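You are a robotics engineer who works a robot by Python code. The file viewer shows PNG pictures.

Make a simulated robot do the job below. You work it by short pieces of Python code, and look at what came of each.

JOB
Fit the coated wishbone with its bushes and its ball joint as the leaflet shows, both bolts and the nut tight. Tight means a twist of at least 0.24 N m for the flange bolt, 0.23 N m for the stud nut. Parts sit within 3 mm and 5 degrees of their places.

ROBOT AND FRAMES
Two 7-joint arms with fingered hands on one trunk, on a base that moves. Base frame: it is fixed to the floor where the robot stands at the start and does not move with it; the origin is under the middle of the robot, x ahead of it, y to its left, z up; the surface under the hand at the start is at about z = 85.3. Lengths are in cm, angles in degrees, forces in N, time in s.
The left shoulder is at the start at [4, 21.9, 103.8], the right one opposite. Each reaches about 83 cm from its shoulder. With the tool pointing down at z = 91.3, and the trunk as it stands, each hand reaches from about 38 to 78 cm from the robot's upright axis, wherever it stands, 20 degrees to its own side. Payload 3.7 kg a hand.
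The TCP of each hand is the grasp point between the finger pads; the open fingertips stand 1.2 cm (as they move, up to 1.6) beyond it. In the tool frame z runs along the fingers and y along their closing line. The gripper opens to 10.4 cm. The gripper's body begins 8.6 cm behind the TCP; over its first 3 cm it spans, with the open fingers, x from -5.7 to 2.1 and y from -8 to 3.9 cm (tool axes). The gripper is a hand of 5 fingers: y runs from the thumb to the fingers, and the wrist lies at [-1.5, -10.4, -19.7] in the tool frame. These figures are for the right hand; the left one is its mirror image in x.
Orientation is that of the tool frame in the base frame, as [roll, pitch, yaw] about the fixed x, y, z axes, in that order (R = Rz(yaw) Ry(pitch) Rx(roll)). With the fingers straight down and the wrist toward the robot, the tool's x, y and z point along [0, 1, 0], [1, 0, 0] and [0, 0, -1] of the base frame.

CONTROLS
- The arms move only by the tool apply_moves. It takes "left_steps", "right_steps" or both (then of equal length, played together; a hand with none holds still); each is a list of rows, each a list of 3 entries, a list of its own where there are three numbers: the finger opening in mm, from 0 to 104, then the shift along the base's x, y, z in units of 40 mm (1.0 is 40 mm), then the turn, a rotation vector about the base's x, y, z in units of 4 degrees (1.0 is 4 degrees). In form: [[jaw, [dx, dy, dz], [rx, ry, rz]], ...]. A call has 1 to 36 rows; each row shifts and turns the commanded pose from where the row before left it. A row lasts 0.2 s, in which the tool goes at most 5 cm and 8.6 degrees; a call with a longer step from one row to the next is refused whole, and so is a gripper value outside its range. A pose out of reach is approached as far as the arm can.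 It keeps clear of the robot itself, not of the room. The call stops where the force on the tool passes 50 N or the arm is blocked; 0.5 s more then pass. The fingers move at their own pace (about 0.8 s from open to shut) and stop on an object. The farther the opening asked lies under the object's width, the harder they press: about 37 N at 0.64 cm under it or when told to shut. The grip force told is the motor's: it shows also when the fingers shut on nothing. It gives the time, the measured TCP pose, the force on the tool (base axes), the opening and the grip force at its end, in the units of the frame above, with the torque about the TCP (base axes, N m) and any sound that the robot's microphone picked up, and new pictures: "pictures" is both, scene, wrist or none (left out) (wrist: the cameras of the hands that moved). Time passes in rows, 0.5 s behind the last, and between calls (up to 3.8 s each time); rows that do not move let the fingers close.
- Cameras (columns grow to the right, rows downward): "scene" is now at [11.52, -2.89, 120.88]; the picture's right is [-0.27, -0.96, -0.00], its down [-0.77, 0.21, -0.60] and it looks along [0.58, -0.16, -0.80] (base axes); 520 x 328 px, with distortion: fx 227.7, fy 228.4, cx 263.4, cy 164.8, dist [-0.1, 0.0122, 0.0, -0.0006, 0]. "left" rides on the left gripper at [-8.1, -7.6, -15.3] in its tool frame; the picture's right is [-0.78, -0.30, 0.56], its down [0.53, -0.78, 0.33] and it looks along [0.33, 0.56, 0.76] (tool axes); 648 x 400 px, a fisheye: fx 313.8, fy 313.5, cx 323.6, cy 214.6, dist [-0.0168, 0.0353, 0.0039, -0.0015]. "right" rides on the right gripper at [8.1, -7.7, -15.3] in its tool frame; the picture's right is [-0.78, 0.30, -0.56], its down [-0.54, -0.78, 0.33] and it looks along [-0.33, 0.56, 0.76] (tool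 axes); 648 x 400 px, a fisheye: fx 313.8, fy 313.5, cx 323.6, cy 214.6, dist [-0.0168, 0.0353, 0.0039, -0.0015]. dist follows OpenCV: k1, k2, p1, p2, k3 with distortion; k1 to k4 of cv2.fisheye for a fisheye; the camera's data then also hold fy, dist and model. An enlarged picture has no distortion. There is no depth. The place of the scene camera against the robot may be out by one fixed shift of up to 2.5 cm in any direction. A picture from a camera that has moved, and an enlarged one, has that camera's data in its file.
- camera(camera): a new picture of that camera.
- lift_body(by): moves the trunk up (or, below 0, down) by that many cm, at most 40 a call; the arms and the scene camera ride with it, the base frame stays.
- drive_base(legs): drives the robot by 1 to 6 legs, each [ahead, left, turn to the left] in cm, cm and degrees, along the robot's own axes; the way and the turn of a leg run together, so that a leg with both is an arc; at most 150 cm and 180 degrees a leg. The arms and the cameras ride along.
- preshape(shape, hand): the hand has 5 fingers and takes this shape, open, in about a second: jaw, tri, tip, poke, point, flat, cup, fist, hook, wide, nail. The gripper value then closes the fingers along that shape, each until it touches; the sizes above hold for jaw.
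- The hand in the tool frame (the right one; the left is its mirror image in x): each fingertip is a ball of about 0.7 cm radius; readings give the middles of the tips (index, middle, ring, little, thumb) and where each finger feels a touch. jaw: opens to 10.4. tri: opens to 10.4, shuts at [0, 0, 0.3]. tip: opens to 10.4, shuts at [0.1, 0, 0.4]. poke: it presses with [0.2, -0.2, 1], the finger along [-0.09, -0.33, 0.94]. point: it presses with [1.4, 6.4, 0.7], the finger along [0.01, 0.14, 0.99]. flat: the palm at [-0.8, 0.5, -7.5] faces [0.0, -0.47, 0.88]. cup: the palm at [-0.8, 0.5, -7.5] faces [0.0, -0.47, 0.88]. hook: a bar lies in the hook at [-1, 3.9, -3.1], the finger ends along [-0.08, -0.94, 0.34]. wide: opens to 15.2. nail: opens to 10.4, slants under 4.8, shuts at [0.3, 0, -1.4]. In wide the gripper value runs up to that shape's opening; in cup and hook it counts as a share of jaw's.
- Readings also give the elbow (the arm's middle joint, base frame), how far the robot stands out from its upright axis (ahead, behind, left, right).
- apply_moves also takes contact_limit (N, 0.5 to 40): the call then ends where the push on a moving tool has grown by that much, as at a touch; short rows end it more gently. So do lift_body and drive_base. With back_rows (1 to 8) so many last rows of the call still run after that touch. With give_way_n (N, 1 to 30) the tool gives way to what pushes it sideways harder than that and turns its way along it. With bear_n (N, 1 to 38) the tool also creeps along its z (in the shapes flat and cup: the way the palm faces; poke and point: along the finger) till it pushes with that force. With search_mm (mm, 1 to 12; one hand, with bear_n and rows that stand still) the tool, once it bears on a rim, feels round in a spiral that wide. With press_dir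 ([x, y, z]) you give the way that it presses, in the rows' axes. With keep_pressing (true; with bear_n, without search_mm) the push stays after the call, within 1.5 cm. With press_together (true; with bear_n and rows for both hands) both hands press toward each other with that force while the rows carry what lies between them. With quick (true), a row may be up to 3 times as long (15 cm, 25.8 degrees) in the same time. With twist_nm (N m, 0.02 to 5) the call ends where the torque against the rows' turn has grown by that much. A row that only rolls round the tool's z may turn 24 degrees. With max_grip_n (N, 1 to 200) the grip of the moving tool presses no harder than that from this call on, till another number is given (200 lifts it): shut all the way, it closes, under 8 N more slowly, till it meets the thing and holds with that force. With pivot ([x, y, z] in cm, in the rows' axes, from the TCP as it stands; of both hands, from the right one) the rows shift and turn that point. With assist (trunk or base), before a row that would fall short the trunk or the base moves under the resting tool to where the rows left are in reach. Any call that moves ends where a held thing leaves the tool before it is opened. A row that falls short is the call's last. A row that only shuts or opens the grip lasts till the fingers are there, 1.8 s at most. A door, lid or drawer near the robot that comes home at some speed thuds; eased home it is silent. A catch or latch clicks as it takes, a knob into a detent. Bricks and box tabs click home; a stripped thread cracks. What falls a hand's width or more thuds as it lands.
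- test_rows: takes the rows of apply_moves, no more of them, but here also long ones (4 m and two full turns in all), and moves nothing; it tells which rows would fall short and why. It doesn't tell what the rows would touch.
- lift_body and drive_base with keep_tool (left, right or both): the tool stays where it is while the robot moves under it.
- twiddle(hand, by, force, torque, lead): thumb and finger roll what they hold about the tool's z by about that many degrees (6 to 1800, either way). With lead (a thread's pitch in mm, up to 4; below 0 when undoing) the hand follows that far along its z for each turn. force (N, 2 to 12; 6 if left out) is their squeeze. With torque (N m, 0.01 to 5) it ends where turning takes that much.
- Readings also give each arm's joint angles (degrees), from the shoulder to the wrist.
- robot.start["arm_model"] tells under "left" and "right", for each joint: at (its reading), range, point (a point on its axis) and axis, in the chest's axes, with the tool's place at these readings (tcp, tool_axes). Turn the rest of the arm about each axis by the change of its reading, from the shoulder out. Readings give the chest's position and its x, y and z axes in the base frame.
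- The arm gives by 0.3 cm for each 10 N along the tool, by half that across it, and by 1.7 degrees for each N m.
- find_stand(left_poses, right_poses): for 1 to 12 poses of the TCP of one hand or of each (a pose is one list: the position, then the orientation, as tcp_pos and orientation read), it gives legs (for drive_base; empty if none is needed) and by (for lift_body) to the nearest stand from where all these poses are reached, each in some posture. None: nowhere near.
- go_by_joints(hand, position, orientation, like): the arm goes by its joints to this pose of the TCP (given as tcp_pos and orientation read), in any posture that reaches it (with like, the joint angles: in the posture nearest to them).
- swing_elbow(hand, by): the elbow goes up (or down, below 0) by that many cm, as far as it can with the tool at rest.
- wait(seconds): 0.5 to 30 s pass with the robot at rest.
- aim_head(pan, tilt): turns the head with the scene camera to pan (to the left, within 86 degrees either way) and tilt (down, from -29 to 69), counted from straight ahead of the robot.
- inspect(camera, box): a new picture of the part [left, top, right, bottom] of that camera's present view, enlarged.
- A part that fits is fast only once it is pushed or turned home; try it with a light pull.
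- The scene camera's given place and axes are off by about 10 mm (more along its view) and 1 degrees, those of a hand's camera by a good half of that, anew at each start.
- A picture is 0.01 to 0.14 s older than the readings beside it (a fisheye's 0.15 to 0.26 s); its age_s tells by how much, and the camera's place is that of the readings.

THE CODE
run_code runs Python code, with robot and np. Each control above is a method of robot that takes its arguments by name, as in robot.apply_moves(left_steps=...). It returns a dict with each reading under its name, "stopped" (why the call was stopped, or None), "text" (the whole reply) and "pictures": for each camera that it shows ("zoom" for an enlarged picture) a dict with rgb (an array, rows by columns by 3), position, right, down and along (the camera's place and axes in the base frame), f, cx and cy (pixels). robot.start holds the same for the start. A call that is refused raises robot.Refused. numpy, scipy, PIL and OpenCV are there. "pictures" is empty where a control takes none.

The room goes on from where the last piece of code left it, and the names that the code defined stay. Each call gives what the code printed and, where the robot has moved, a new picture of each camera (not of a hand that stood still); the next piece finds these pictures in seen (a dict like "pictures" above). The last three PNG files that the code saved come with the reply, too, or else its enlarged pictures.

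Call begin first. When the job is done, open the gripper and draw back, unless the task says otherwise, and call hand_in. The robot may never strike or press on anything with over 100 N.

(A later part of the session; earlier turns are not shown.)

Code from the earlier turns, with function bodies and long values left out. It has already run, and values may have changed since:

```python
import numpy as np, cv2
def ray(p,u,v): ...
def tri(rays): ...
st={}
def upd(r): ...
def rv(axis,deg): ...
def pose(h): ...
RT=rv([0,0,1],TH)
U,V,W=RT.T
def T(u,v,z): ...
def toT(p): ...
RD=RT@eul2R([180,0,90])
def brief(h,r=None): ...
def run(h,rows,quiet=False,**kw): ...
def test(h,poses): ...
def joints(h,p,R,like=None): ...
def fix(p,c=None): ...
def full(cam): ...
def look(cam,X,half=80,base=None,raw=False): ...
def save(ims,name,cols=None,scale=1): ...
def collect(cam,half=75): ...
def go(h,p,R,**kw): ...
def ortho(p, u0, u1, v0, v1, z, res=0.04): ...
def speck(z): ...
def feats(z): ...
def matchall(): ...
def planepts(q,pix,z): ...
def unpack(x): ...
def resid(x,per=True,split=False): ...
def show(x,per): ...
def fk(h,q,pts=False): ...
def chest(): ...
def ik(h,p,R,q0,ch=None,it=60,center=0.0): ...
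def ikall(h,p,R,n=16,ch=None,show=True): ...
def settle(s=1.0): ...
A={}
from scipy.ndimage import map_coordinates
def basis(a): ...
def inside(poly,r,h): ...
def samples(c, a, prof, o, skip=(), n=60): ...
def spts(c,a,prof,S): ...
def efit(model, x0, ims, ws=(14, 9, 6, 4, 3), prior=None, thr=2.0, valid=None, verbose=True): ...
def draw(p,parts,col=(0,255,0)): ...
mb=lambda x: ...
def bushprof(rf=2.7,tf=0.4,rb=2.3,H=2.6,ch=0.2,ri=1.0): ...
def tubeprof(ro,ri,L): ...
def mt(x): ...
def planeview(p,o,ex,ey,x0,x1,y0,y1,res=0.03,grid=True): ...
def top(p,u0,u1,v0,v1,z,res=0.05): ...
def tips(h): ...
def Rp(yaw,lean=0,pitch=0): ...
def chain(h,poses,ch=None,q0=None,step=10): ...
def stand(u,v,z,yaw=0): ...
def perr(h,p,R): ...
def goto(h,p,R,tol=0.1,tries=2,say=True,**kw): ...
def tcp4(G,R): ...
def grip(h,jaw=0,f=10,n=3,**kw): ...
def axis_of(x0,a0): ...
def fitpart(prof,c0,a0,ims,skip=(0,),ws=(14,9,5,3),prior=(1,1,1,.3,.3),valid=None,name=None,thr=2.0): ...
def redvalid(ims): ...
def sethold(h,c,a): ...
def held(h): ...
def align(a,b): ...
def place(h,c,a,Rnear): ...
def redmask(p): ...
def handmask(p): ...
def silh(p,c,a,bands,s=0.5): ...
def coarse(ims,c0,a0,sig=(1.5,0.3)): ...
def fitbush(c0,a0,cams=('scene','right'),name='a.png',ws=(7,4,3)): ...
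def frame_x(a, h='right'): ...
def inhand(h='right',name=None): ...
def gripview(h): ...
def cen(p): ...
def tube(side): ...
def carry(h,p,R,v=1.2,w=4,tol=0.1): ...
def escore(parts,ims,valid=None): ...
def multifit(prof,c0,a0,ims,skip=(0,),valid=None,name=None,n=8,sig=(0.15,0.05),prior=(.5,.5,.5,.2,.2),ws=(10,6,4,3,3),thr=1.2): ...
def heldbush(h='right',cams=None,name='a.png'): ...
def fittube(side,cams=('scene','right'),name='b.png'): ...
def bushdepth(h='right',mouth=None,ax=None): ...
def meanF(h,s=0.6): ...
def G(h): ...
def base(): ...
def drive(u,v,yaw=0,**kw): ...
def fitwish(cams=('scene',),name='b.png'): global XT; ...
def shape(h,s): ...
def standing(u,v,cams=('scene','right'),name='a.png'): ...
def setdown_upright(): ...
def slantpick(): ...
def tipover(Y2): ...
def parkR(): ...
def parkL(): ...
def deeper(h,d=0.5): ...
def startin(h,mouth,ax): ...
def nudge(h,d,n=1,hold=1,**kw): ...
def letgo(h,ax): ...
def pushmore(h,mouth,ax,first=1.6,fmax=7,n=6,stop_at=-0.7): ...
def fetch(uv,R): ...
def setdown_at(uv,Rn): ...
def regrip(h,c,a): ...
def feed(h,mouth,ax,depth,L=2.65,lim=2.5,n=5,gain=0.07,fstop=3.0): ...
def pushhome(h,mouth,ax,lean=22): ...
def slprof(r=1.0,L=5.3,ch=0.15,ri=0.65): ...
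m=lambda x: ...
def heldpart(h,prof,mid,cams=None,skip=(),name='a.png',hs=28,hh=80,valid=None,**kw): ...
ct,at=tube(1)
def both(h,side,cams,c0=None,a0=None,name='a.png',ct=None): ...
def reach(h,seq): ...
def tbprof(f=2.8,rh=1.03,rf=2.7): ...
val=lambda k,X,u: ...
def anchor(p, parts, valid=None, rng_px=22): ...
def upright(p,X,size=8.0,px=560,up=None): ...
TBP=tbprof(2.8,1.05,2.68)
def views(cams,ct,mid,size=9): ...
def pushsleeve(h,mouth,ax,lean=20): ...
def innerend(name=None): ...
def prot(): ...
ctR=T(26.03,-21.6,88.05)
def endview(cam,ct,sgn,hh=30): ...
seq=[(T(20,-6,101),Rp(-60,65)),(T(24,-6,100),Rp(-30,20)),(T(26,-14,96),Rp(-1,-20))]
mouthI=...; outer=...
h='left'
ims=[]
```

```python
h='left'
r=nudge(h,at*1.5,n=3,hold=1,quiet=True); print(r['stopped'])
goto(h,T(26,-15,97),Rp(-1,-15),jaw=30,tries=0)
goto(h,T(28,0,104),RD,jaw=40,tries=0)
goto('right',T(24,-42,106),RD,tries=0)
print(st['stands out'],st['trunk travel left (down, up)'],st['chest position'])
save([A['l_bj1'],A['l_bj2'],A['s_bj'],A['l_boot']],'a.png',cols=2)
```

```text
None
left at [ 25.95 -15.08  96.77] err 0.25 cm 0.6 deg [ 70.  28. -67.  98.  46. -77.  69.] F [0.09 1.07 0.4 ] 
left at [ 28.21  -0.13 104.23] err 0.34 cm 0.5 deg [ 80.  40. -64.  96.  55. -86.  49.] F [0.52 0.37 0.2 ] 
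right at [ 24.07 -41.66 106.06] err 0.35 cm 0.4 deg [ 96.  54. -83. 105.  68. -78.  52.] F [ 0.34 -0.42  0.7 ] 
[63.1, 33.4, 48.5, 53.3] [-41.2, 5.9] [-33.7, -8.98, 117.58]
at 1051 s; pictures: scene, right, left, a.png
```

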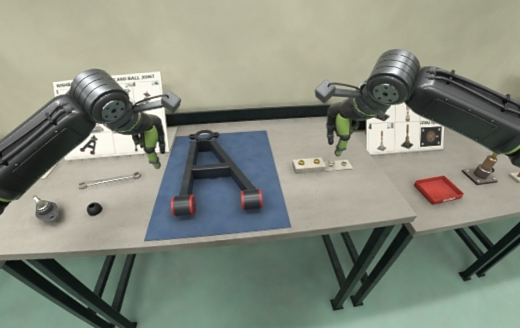

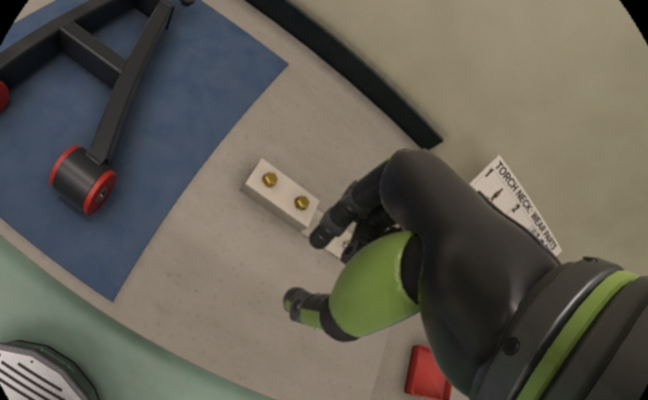

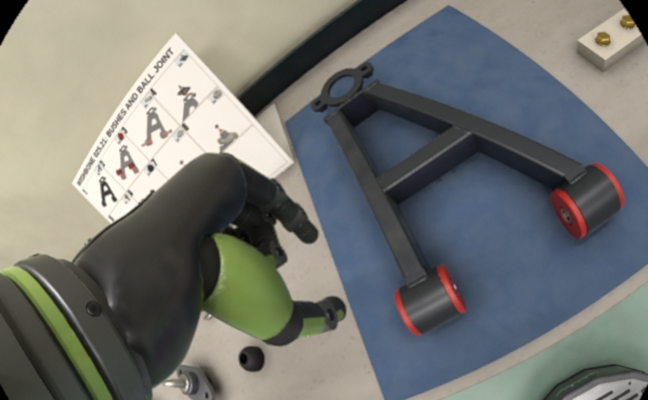

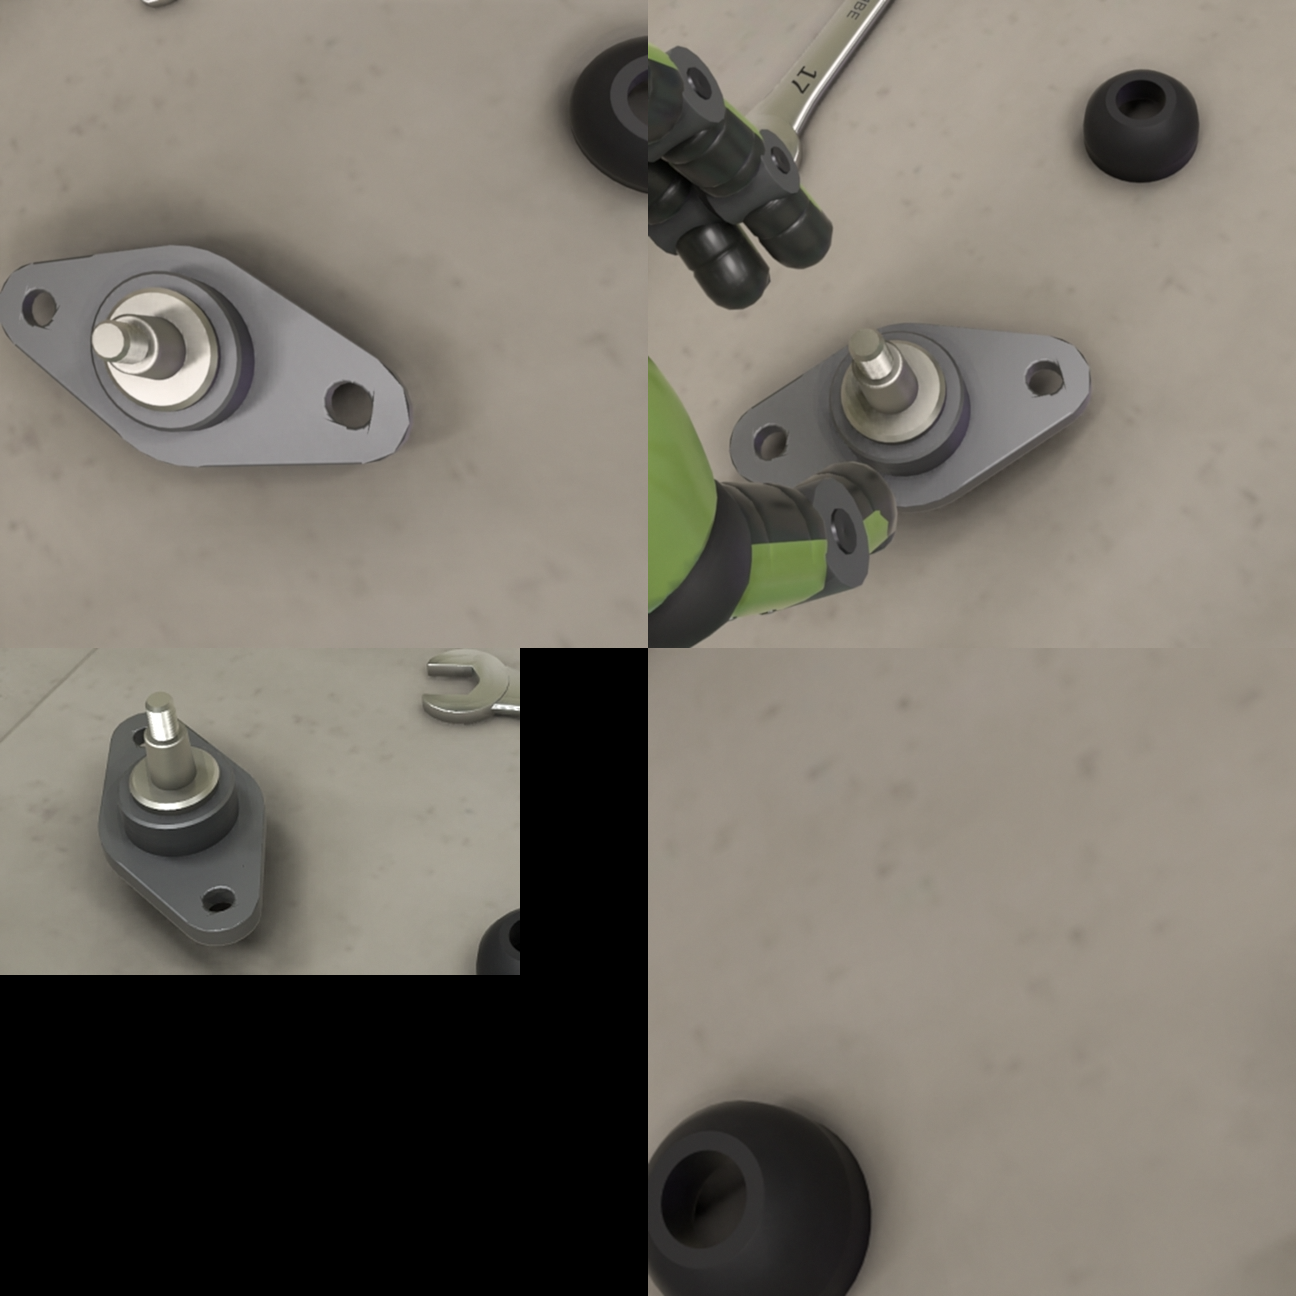

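```python
b1,b2,bs=A['l_bj1'],A['l_bj2'],A['s_bj']
P={}
for n,pts in dict(top=[(b1,108,341),(b2,866-648,344),(bs,160,702-648)],h1=[(b1,350,404),(b2,1044-648,378),(bs,218,899-648)],h2=[(b1,39,307),(b2,771-648,441)]).items():
    X,e=tri([ray(*p) for p in pts]); P[n]=X; print(n,toT(X),np.round(e,2))
d=toT(P['h2']-P['h1']); print(np.linalg.norm(d),np.degrees(np.arctan2(d[1],d[0])),toT((P['h1']+P['h2'])/2))
drive(-24,8)
seq=[(T(19,30,104),Rp(-45,30)),(T(20,30,101),Rp(-60,65)),(T(15,30,97),Rp(-62,90))]
chain('left',seq); print(reach('left',seq))
```

```text
top [29.5  39.43 93.55] [0.1  0.02 0.09]
h1 [26.64 35.93 87.94] [0.06 0.04 0.05]
h2 [32.24 42.87 88.1 ] [0.01 0.01]
8.919026797545284 51.067735768562144 [29.44 39.4  88.02]
base (array([-24.32,   8.28]), 0.10000000000000142) None
   [ 85.  66. -74. 138.  56. -76.  19.] err 0.0 margin 6 (6) elbow [ -5.  58. 117.] wrist [  6.  31. 122.]
   [ 67.  69. -86. 144.   0. -71.  11.] err 3.5 margin 0 (0) elbow [ -7.  59. 112.] wrist [  2.  31. 110.]
   [ 36.  66. -94. 144. -59. -76.  11.] err 4.6 margin 0 (0) elbow [-11.  58. 106.] wrist [-7. 30. 99.]
left hand would fall short: row 2, 3 (row 2: joint 4 at its end (1 is at the shoulder); short by 1.8 cm and 23.0 degrees; another posture of the arm reaches the last pose; with assist the robot looks for a place from which the rows are in reach)
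left fingertips at the last pose, as now bent (base frame): [[23.8, 21.7, 97.0], [18.2, 23.6, 97.9], [17.3, 23.9, 99.5], [16.7, 23.9, 100.6], [22.7, 27.0, 97.1]]
False
at 1053 s; pictures: scene, right, left
```

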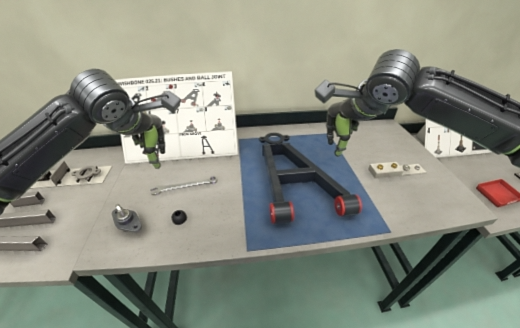

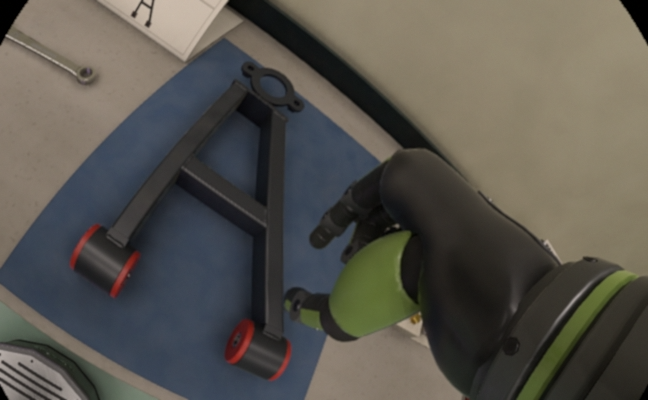

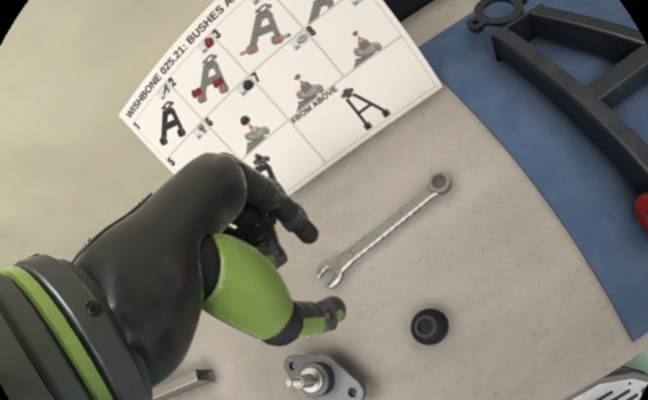

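```python
cB=T(29.47,39.4,88.0); aB=rv(W,51)@U
def bjprof(r1=2.3,h1=1.5,r2=1.7,h2=1.9,r3=0.8,h3=4.0,r4=0.5,h4=5.55): return [(0,0),(r1,0),(r1,h1-0.12),(r1-0.12,h1),(r2,h1),(r2,h2),(r3,h2),(r3,h3),(r4,h3),(r4,h4),(0,h4)]
ims=[b1,b2,bs]
ups=[upright(i,cB+1.5*W,12,600) for i in ims]
save([draw(u,[(cB,W,bjprof(),())]) for u in ups],'a.png')
save([planeview(i,cB,aB,-np.cross(W,aB),-7,7,-4,4,res=0.025) for i in ims],'b.png')
```

```text
at 1053 s; pictures: a.png, b.png
```

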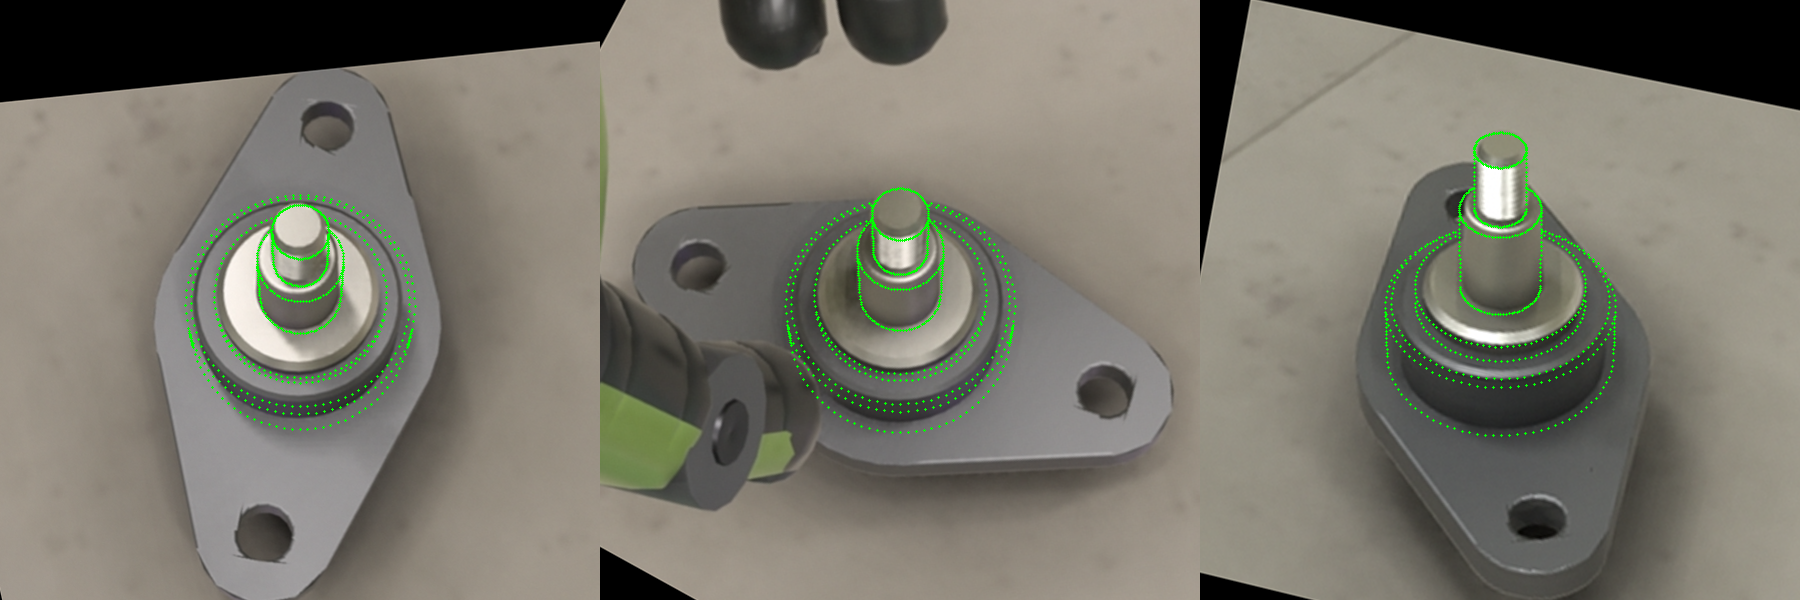

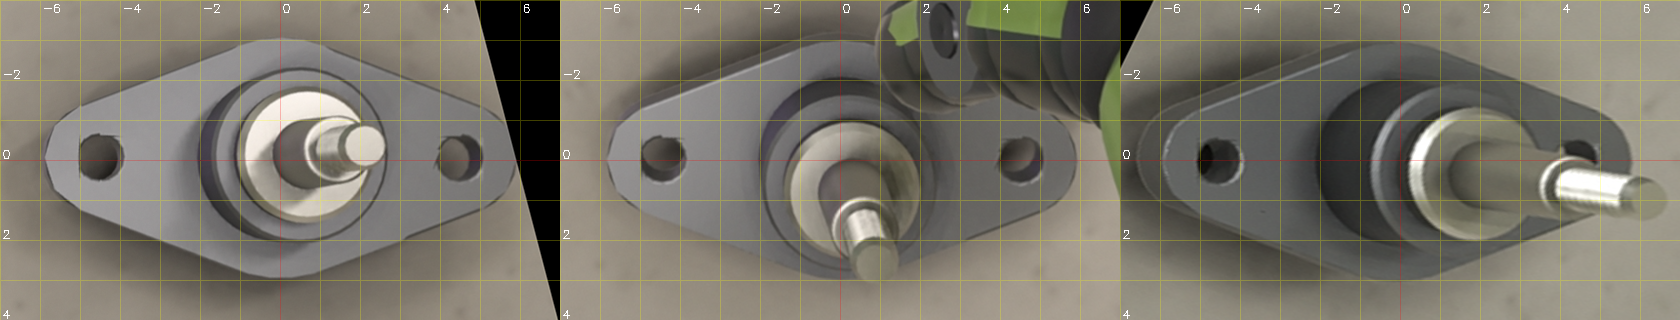

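```python
def bjprof(r1=2.05,h1=1.5,r2=1.5,h2=1.9,r3=0.8,h3=4.0,r4=0.5,h4=5.55): return [(0,0),(r1,0),(r1,h1),(r2,h1),(r2,h2),(r3,h2),(r3,h3),(r4,h3),(r4,h4),(0,h4)]
x0=[0,0,2.05,1.5,1.5,1.9,.8,4,.5,5.55]
x=efit(lambda x:[(cB+x[0]*U+x[1]*V,W,bjprof(*x[2:]),(3,))],x0,ims,ws=(7,5,3,3),prior=[.3]*10,thr=1.2)
BJP=bjprof(*x[2:]); cB=cB+x[0]*U+x[1]*V; print(toT(cB))
save([draw(u,[(cB,W,BJP,())]) for u in ups],'a.png')
```

```text
fit [0.047, 0.014, 2.093, 1.387, 1.59, 1.836, 0.752, 4.167, 0.495, 5.529] n 1120 med px 0.75
[29.52 39.41 88.  ]
at 1053 s; pictures: a.png
```

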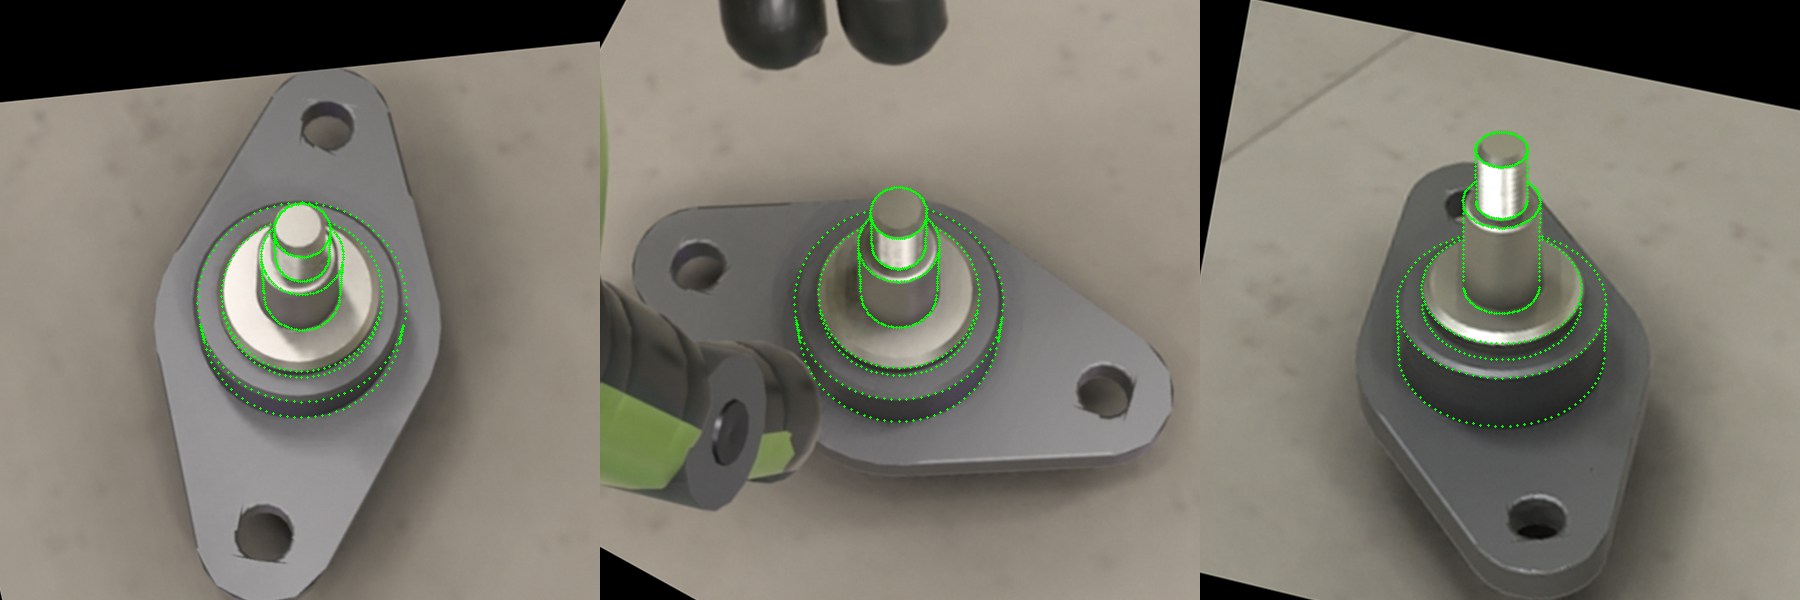

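```python
h='left'
shape(h,'tri')
RB=Rp(-39); pB=cB+1.38*W
seq=[(pB+12*W,RB),(pB+6*W,RB),(pB,RB)]
chain(h,seq)
if reach(h,seq):
    goto(h,*seq[0],jaw=58,tries=0); goto(h,*seq[1],tol=0.1,v=1.5)
    upd(robot.aim_head(pan=28,tilt=42)); settle(0.7)
    ims=[look('scene',cB+2*W,32),look(h,cB+2*W,100)]
    c,a=multifit(BJP,cB,W,ims,skip=(3,),name='a.png',n=4,sig=(0.1,0),prior=(1,1,.05,1e-4,1e-4)); print(toT(c)); print(st['left_fingertips'])
```

```text
[ 73.  63. -60.  91.  91. -69. -14.] err 0.0 margin 46 (36) elbow [ -4.  58. 114.] wrist [ 22.  47. 121.]
   [ 66.  63. -61.  92.  89. -61. -16.] err 0.0 margin 52 (50) elbow [ -5.  58. 112.] wrist [ 22.  47. 115.]
   [ 59.  62. -62.  89.  87. -54. -19.] err 0.0 margin 55 (53) elbow [ -5.  57. 110.] wrist [ 22.  47. 109.]
every row is in reach
left fingertips at the last pose, as now bent (base frame): [[42.3, 23.6, 89.1], [43.7, 24.6, 89.0], [41.4, 31.0, 95.0], [42.2, 31.7, 95.6], [36.4, 33.9, 89.1]]
left at [ 29.64  39.32 101.48] err 0.18 cm 0.5 deg [ 69.  62. -54.  91.  89. -71. -14.] F [-0.64 -0.3   1.1 ] 
left at [29.44 39.45 95.38] err 0.08 cm 0.1 deg [ 63.  63. -57.  91.  88. -63. -16.] F [ 0.36 -0.83  0.1 ] 
   scores [np.float32(13.09), np.float32(13.09), np.float32(13.09), np.float32(13.09)] best [-0.16 -0.03  0.12 -0.    0.  ]
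[29.37 39.34 88.12]
[[-0.79, 3.6, 0.33], [0.88, 3.66, 0.4], [2.51, -0.69, -5.62], [3.6, -0.78, -6.26], [-0.02, -3.73, 0.33]]
at 1061 s; pictures: scene, left, a.png
```

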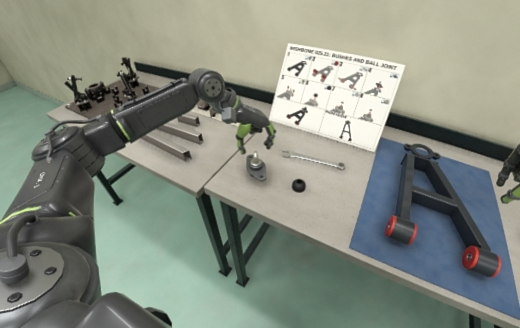

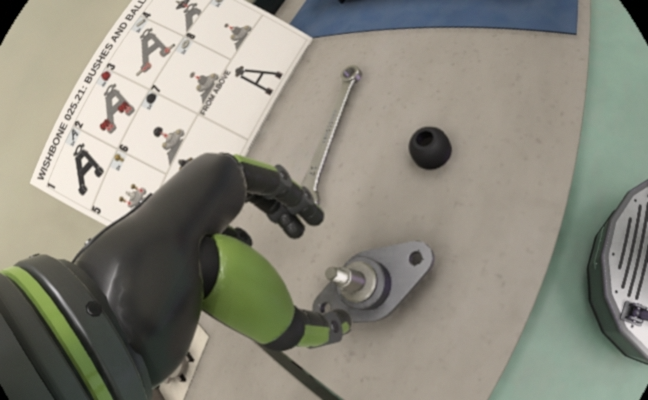

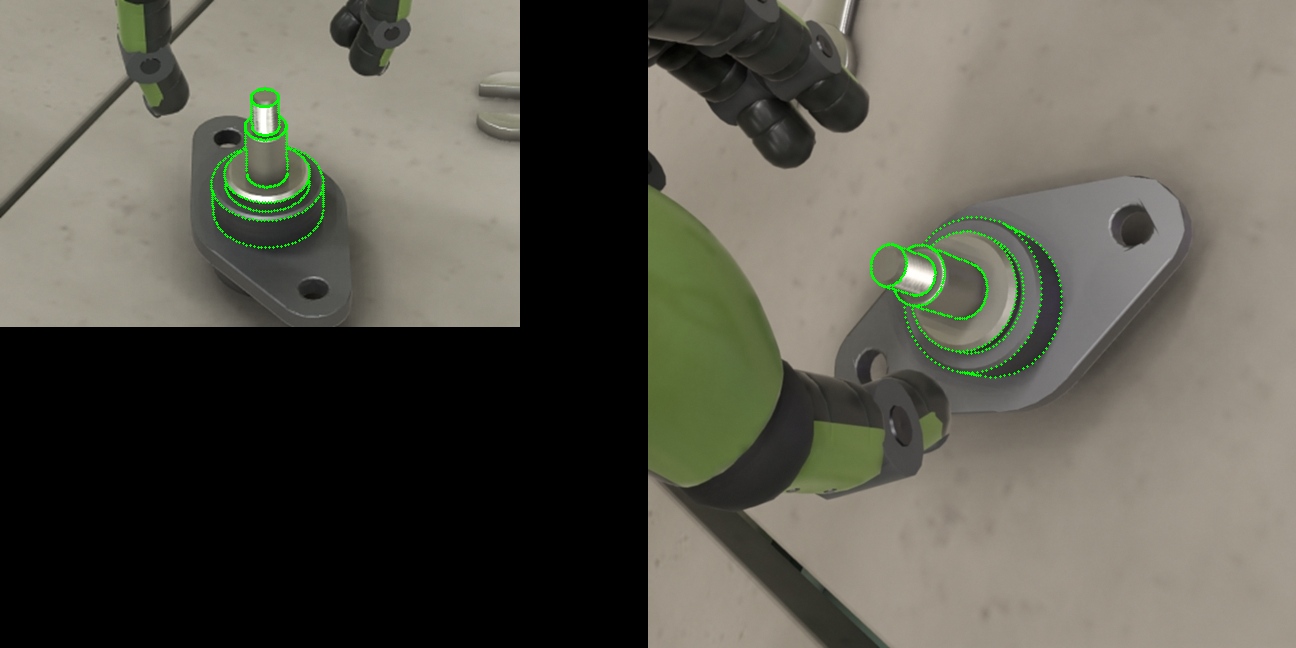

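```python
h='left'
cB=T(29.43,39.37,88.05); pB=cB+1.33*W
goto(h,pB+1.8*W,RB,jaw=52,v=1,tol=0.08,contact_limit=3)
goto(h,pB,RB,v=0.4,contact_limit=3,tol=0.08); F0,r=meanF(h); print(toT(F0))
grip(h,0,20,n=4); sethold(h,cB,W)
F0,r=meanF(h); print(toT(F0))
r=nudge(h,1.0*W,n=3,hold=2); F,r=meanF(h,1.2); print(toT(F),st[h+'_opening'],st[h+'_fingertips'],r.get('left_touch'))
c,a=heldpart(h,BJP,2,skip=(3,),hs=32,hh=100,sig=(0.1,0.02))
```

```text
left at [29.57 39.46 91.23] err 0.18 cm 0.6 deg [ 58.  62. -58.  90.  87. -58. -19.] F [ 0.15 -0.16  1.1 ] 
left at [29.52 39.39 89.31] err 0.12 cm 0.3 deg [ 56.  61. -58.  89.  85. -55. -19.] F [0.1  0.35 0.  ] 
[ 0.46  0.25 -0.01]
left t 1070.9 T [29.53 39.41 89.28] F [-0.16 -0.15 -0.9 ] M [-0.02  0.02  0.  ] open 3.26 grip 20.4 z [ 0.  0. -1.] y [ 0.78 -0.63  0.  ] stop None
   > left_mean force: [0.2, -0.27, -0.08]
   > left_touch: [[-0.66, 1.87, 0.46], [0.7, 1.94, 0.41], -, -, [0.03, -2.07, 0.32]]
   > right_mean force: [-0.1, -0.15, -0.04]
   > left joints allow a turn about the tool's z of: [100.0, -200.0]
   tips [-0.84, 2.24, 0.39] [0.04, -2.55, 0.3]
[-0.05  0.02 -0.32]
left t 1072.8 T [29.47 39.57 90.23] F [ 0.1  -1.01 -6.8 ] M [ 0.01 -0.01  0.  ] open 3.24 grip 19.9 z [-0.  0. -1.] y [ 0.78 -0.63 -0.  ] stop None
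   > left_mean force: [0.29, -0.06, -6.27]
   > left_touch: [[-0.65, 1.91, 0.44], [0.72, 1.9, 0.44], -, -, [0.03, -2.13, 0.29]]
   > right_mean force: [0.02, 0.3, -0.02]
   > left joints allow a turn about the tool's z of: [100.0, -200.0]
[ 0.03  0.05 -6.31] 3.23 [[-0.84, 2.24, 0.39], [0.9, 2.33, 0.3], [2.52, -0.5, -6.52], [3.69, -0.63, -7.1], [0.01, -2.55, 0.26]] [[-0.65, 1.81, 0.44], [0.73, 1.89, 0.36], None, None, [-0.06, -2.04, 0.36]]
   scores [np.float32(12.05), np.float32(12.04), np.float32(12.04), np.float32(12.03), np.float32(12.02), np.float32(11.9), np.float32(11.89), np.float32(9.87)] best [-0.03 -0.11  0.08 -0.    0.  ]
part [29.37 39.41 89.08] [ 0. -0.  1.] in tool [-0.18  0.03  1.15] [ 0.  0. -1.]
at 1074 s; pictures: scene, left, a.png
```

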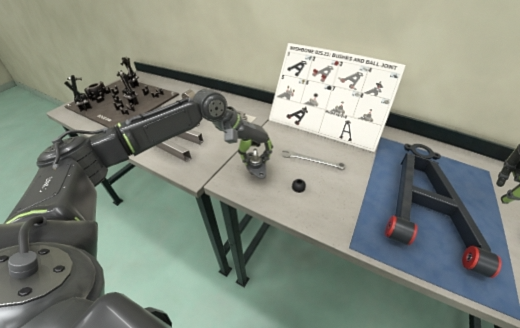

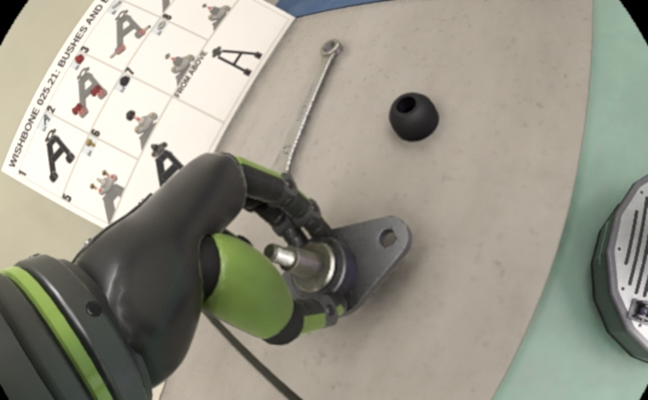

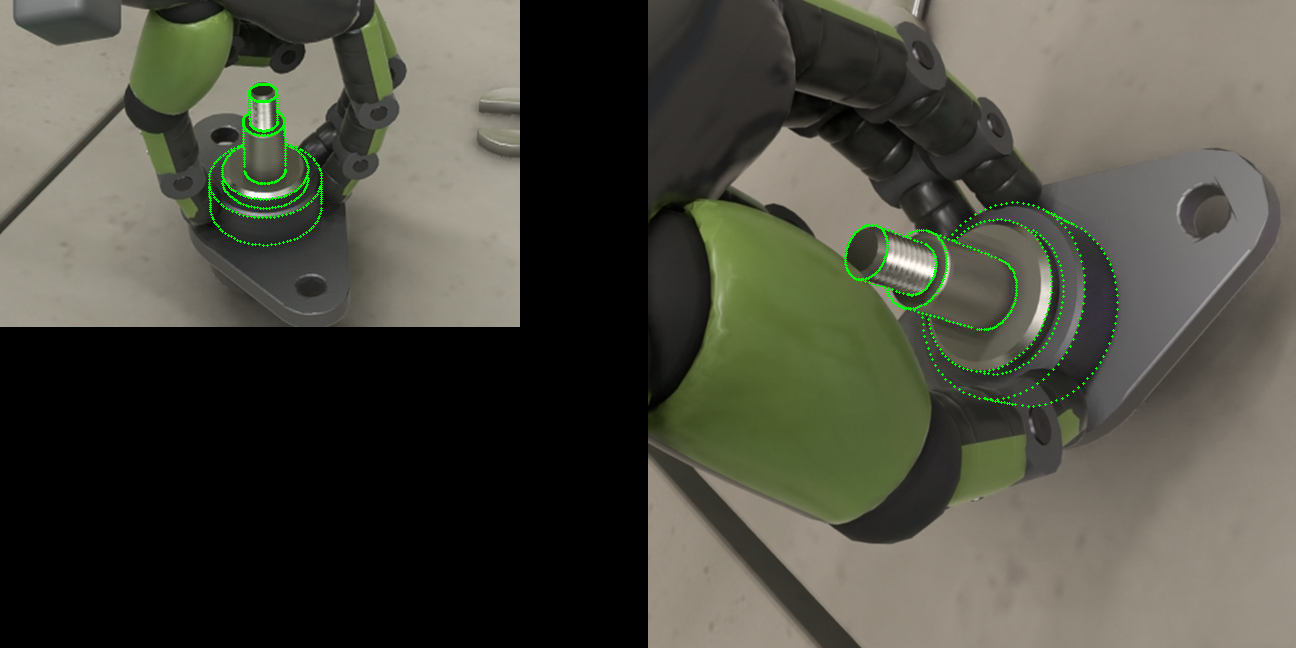

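```python
h='left'
grip(h,0,30,n=3)
c,a=heldpart(h,BJP,2,skip=(3,),hs=32,hh=100,sig=(0.05,0.01),n=3,name=None)
i0=look(h,c+2*W,100)
settle(10)
c,a=heldpart(h,BJP,2,skip=(3,),hs=32,hh=100,sig=(0.05,0.01),n=3,name=None); print(st[h+'_opening'],st[h+'_grip_force'])
i1=look(h,c+2*W,100)
save([i0,i1],'a.png')
```

```text
left t 1074.7 T [29.46 39.56 90.23] F [ 0.43  0.65 -6.9 ] M [0.   0.   0.03] open 2.99 grip 30.1 z [ 0.  0. -1.] y [ 0.78 -0.63 -0.  ] stop None
   > left_mean force: [-0.23, 0.13, -6.62]
   > left_touch: [[-0.82, 1.86, 0.4], [0.76, 1.87, 0.41], -, -, [-0.13, -2.07, 0.24]]
   > right_mean force: [-0.2, -0.01, 0.05]
   > left joints allow a turn about the tool's z of: [100.0, -200.0]
   tips [-0.84, 2.24, 0.39] [-0.14, -2.51, 0.32]
   scores [np.float32(12.08), np.float32(12.08), np.float32(12.07)] best [-0.02 -0.01 -0.    0.    0.  ]
part [29.36 39.39 89.08] [-0.01  0.    1.  ] in tool [-0.2   0.03  1.15] [ 0.   -0.01 -1.  ]
   scores [np.float32(12.05), np.float32(12.05), np.float32(12.05)] best [ 0.04  0.01 -0.01 -0.01  0.  ]
part [29.4  39.41 89.07] [-0.   -0.01  1.  ] in tool [-0.16  0.05  1.16] [-0.  0. -1.]
2.77 29.7
at 1085 s; pictures: scene, left, a.png
```

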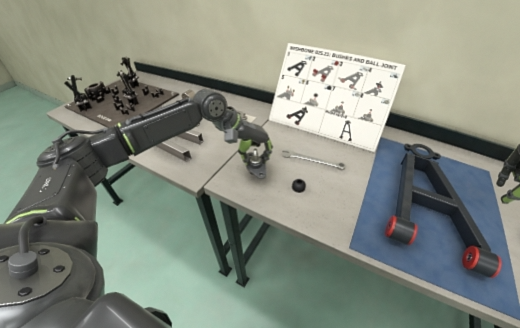

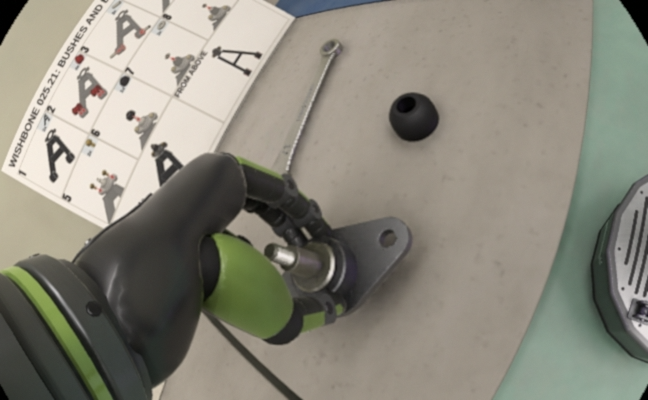

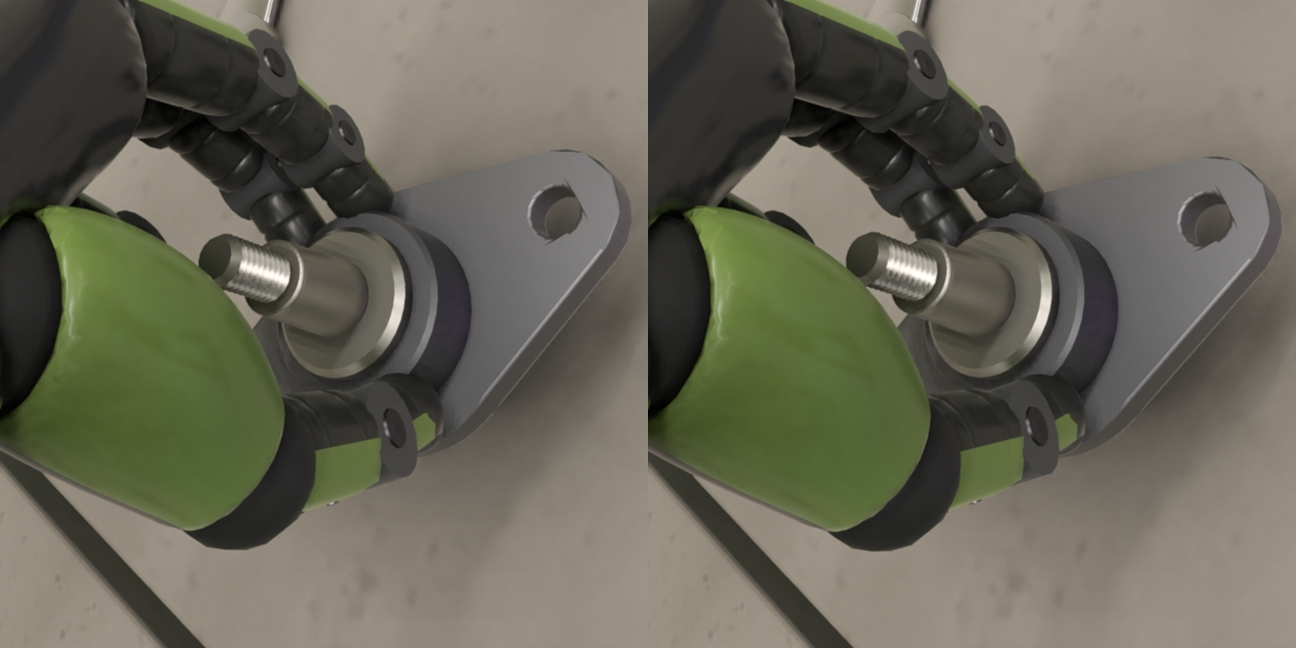

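```python
h='left'
def holepos(z,guess,nrm,r=0.56,rr=0.35):
    ex=np.cross(nrm,U); ex/=np.linalg.norm(ex); ey=np.cross(nrm,ex); res=0.01
    im=planeview(z,guess,ex,ey,-1.2,1.2,-1.2,1.2,res=res,grid=False); g=cv2.GaussianBlur(im.astype(np.float32).mean(2),(0,0),1.5)
    th=np.linspace(0,2*np.pi,90,endpoint=False); best=None; n=int(rr/res)
    dx,dy=np.meshgrid(np.arange(-n,n+1),np.arange(-n,n+1)); 
    def ring(rad): return map_coordinates(g,[120+dy[...,None]+rad/res*np.sin(th),120+dx[...,None]+rad/res*np.cos(th)],order=1,mode='nearest')
    S=np.sqrt(np.abs(ring(r+0.03)-ring(r-0.03))).mean(2); k=np.unravel_index(S.argmax(),S.shape)
    cv2.circle(im,(120+int(dx[k]),120+int(dy[k])),int(r/res),(0,255,0),1)
    return guess+res*(dx[k]*ex+dy[k]*ey),im
def bjstate(h='left'):
    c,a=held(h); p,R=pose(h); z=look(h,c+2*W,100)
    X,im=holepos(z,c+R@np.array([-4.45,HY,0]),a); return R.T@(X-p),im
HY=0.0
grip(h,0,20,n=2); ims=[]
for k in range(4):
    X,im=bjstate(); HY=X[1]-0.05; ims.append(im); print(st['time_s'],X,st[h+'_opening'],st[h+'_fingertips'][4]); settle(4)
save(ims,'a.png')
```

```text
left t 1085.6 T [29.46 39.56 90.23] F [-0.14  0.79 -6.5 ] M [ 0.02 -0.    0.  ] open 2.97 grip 20.3 z [ 0.  0. -1.] y [ 0.78 -0.63 -0.  ] stop None
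   > left_mean force: [-0.1, 0.37, -6.57]
   > left_touch: [[-0.68, 1.85, 0.43], [0.75, 1.89, 0.41], -, -, [-0.12, -2.11, 0.28]]
   > right_mean force: [0.0, -0.1, -0.16]
   > left joints allow a turn about the tool's z of: [100.0, -200.0]
   tips [-0.85, 2.3, 0.41] [-0.1, -2.54, 0.27]
1085.6 [-4.66  0.06  1.16] 2.97 [-0.1, -2.54, 0.27]
1089.6 [-4.64 -0.04  1.16] 3.03 [0.03, -2.54, 0.31]
1093.6 [-4.64 -0.05  1.16] 3.02 [-0.04, -2.58, 0.27]
1097.6 [-4.61 -0.18  1.16] 3.04 [0.04, -2.64, 0.31]
at 1102 s; pictures: scene, left, a.png
```

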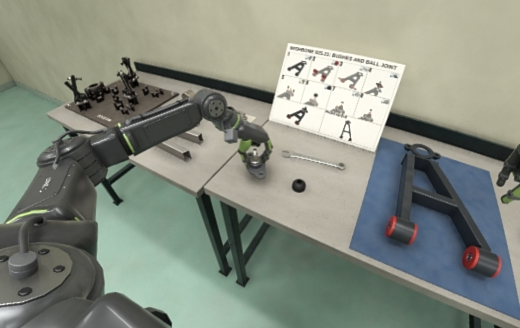

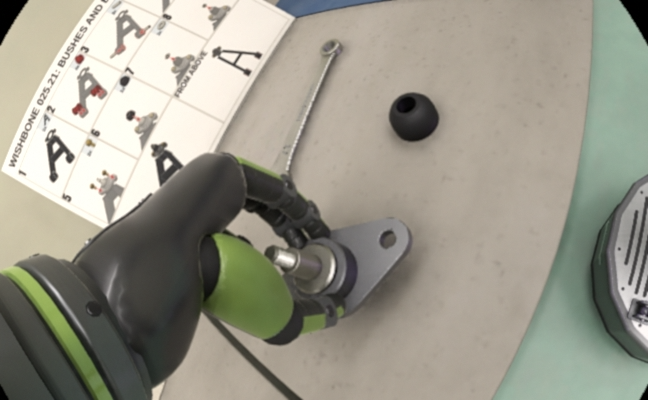

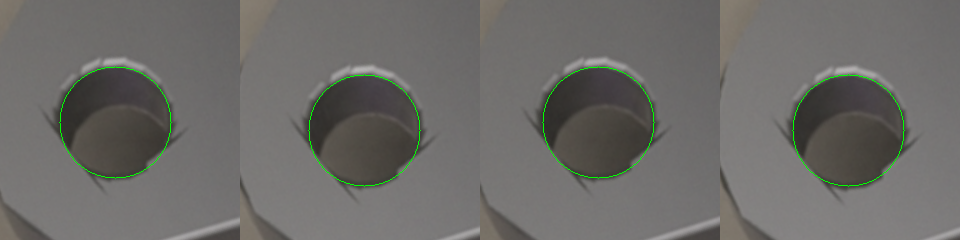

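```python
h='left'
carry(h,pose(h)[0]+7*W,RB,tol=1,v=1.5)
carry(h,T(28,26,97.5),Rp(0),tol=1,v=1.8)
print(toT(pose('right')[0]))
drive(-8,-18); brief(h)
cR=T(59.4,-6.4,90.5)
upd(robot.aim_head(pan=8,tilt=33))
seq=[(T(54,-24,101),Rp(0))]
chain('right',seq); chain('left',[(cR+6*W,RD),(cR+2*W,RD)])
goto('right',*seq[0],tries=0); settle(0.7)
A['s_ring']=look('scene',cR,26); A['r_ring']=look('right',cR,60); A['l_ring']=look('left',cR,60)
save([A['s_ring'],A['l_ring'],A['r_ring']],'a.png')
```

```text
left at [29.49 39.53 97.29] err 0.07 cm 0.2 deg [ 65.  63. -57.  92.  88. -65. -16.] F [ 1.06  0.64 -6.3 ] 
left at [28.07 26.04 97.61] err 0.14 cm 0.1 deg [ 69.  46. -64. 112.  48. -86.  58.] F [ 0.32 -0.01 -6.9 ] 
[ 29.95 -15.31 106.01]
base (array([ -7.83, -18.26]), 0.10000000000000142) None
   > left_touch: [[-0.74, 1.83, 0.4], [0.91, 1.89, 0.47], -, -, [-0.07, -2.09, 0.38]]
left t 1108.4 T [44.53 -0.4  97.73] F [-0.04  0.82 -7.2 ] M [-0.06 -0.01 -0.02] open 3.11 grip 20.0 z [-0. -0. -1.] y [ 1.  0. -0.] stop None
   [ 92.  21. -87.  81.  58. -75.  63.] err 0.0 margin 40 (37) elbow [ 27. -50. 119.] wrist [ 44. -26. 121.]
   [ 78.  21. -70.  68.  48. -72.  45.] err 0.0 margin 43 (33) elbow [ 26.  13. 112.] wrist [ 49.  -5. 116.]
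   [ 74.  21. -72.  67.  46. -68.  46.] err 0.0 margin 44 (44) elbow [ 26.  13. 110.] wrist [ 49.  -5. 112.]
right at [ 53.84 -24.31 101.19] err 0.40 cm 0.2 deg [ 92.  22. -86.  82.  58. -76.  63.] F [0.19 0.06 0.1 ]
at 1113 s; pictures: scene, right, left, a.png
```

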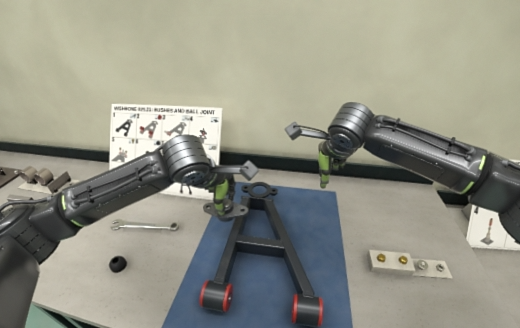

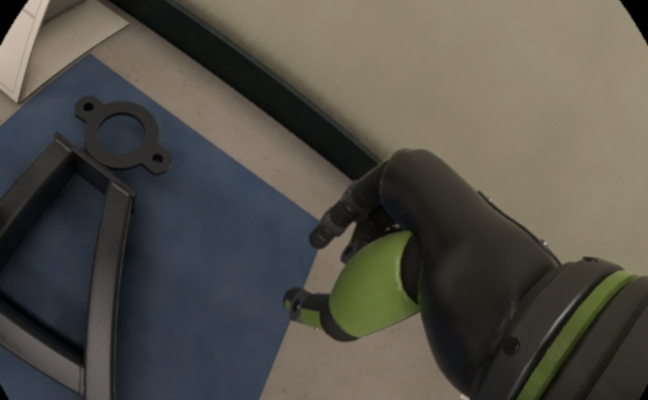

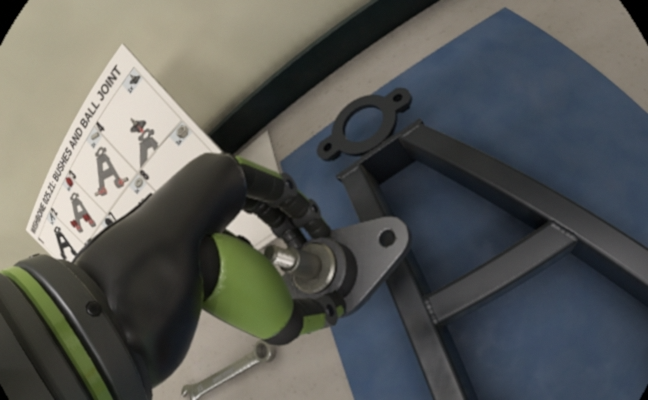

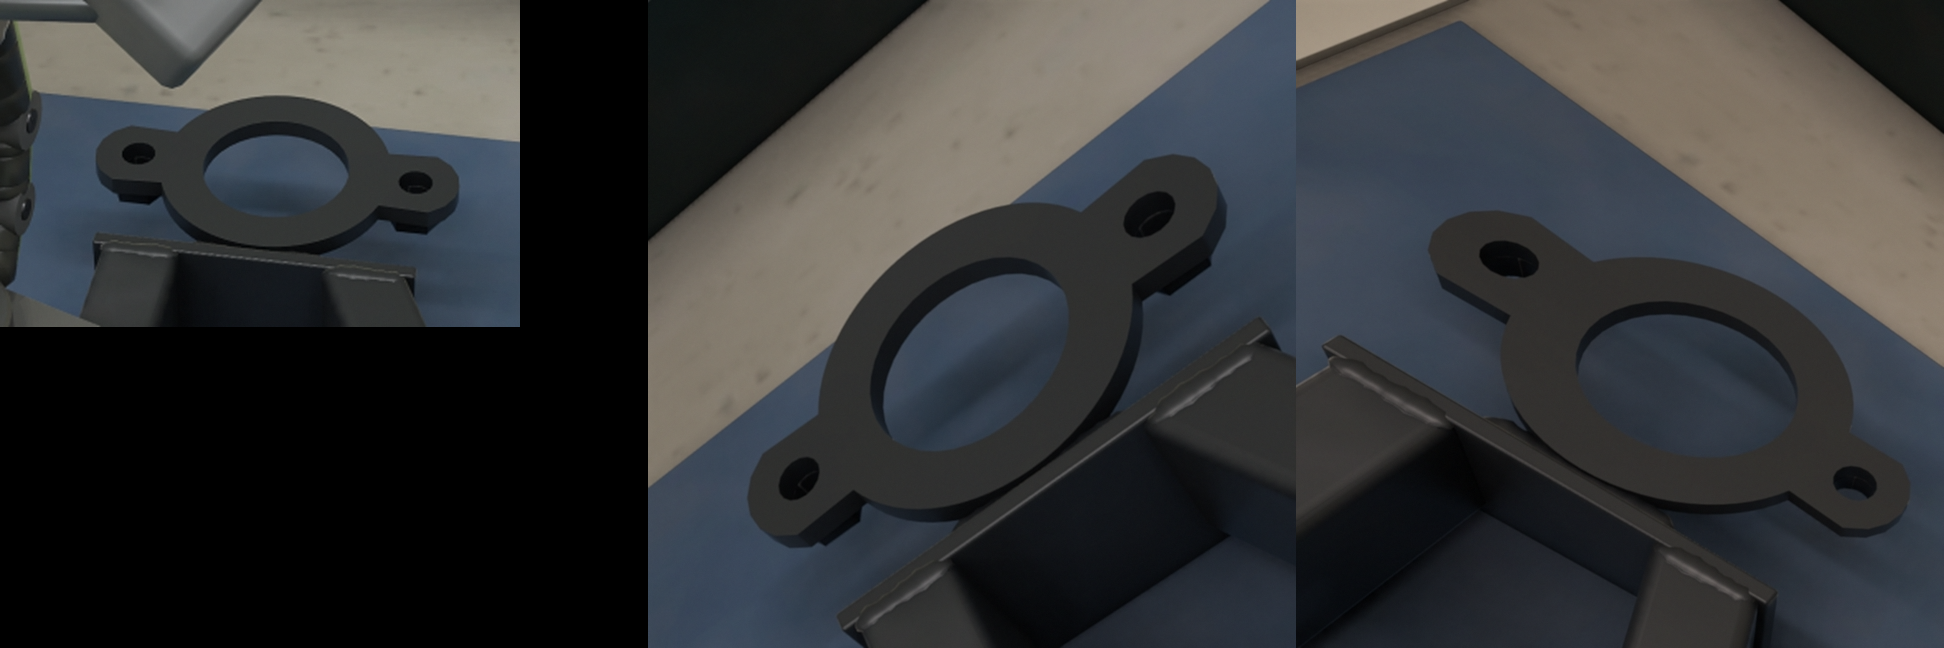

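```python
s_,l_,r_=A['s_ring'],A['l_ring'],A['r_ring']
HL,e=tri([ray(s_,138,153),ray(l_,799-648,478),ray(r_,1508-1296,258)]); print(toT(HL),np.round(e,2))
HR,e=tri([ray(s_,416,182),ray(l_,1149-648,214),ray(r_,1854-1296,483)]); print(toT(HR),np.round(e,2),np.linalg.norm(HL-HR))
c0=(HL+HR)/2; d=toT(HL-HR); yw0=np.degrees(np.arctan2(-d[0],d[1]))
def ringm(x):
    c=c0+RT@x[:3]; R=rv(W,x[3])@rv(V,x[4])@rv(U,x[5]); n=R@W; e=R@V
    return [(c,n,[(x[6],0),(x[7],0),(x[7],-x[10]),(x[6],-x[10])],(2,)),(c+x[8]*e,n,[(x[9],0),(1.3,0),(1.3,-.6),(x[9],-.6)],(1,2,3)),(c-x[8]*e,n,[(x[9],0),(1.3,0),(1.3,-.6),(x[9],-.6)],(1,2,3))]
def val(k,X,u):
    q=(X-c0)@RT; return ~((np.hypot(q[:,0],q[:,1])>3)&(np.hypot(q[:,0],q[:,1])<3.8)&(np.abs(q[:,0])<1.5))
ims=[s_,l_,r_]
x=efit(ringm,[0,0,0,yw0,0,0,2.3,3.6,4.45,.54,0.6],ims,ws=(9,6,4,3,3),valid=val,thr=0.8,prior=[1,1,1,5,5,5,.3,.3,.3,.1,.2])
XR=x.copy(); cR=c0+RT@x[:3]; print(toT(cR))
save([draw(i,ringm(x)) for i in ims],'a.png')
```

```text
[59.35 -2.19 90.58] [0.03 0.03 0.01]
[ 59.19 -11.13  90.64] [0.05 0.05 0.01] 8.938951920144746
fit [0.046, 0.016, -0.074, -0.81, -0.032, -0.046, 2.318, 3.659, 4.462, 0.528, 0.584] n 812 med px 0.50
[59.31 -6.64 90.54]
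at 1113 s; pictures: a.png
```

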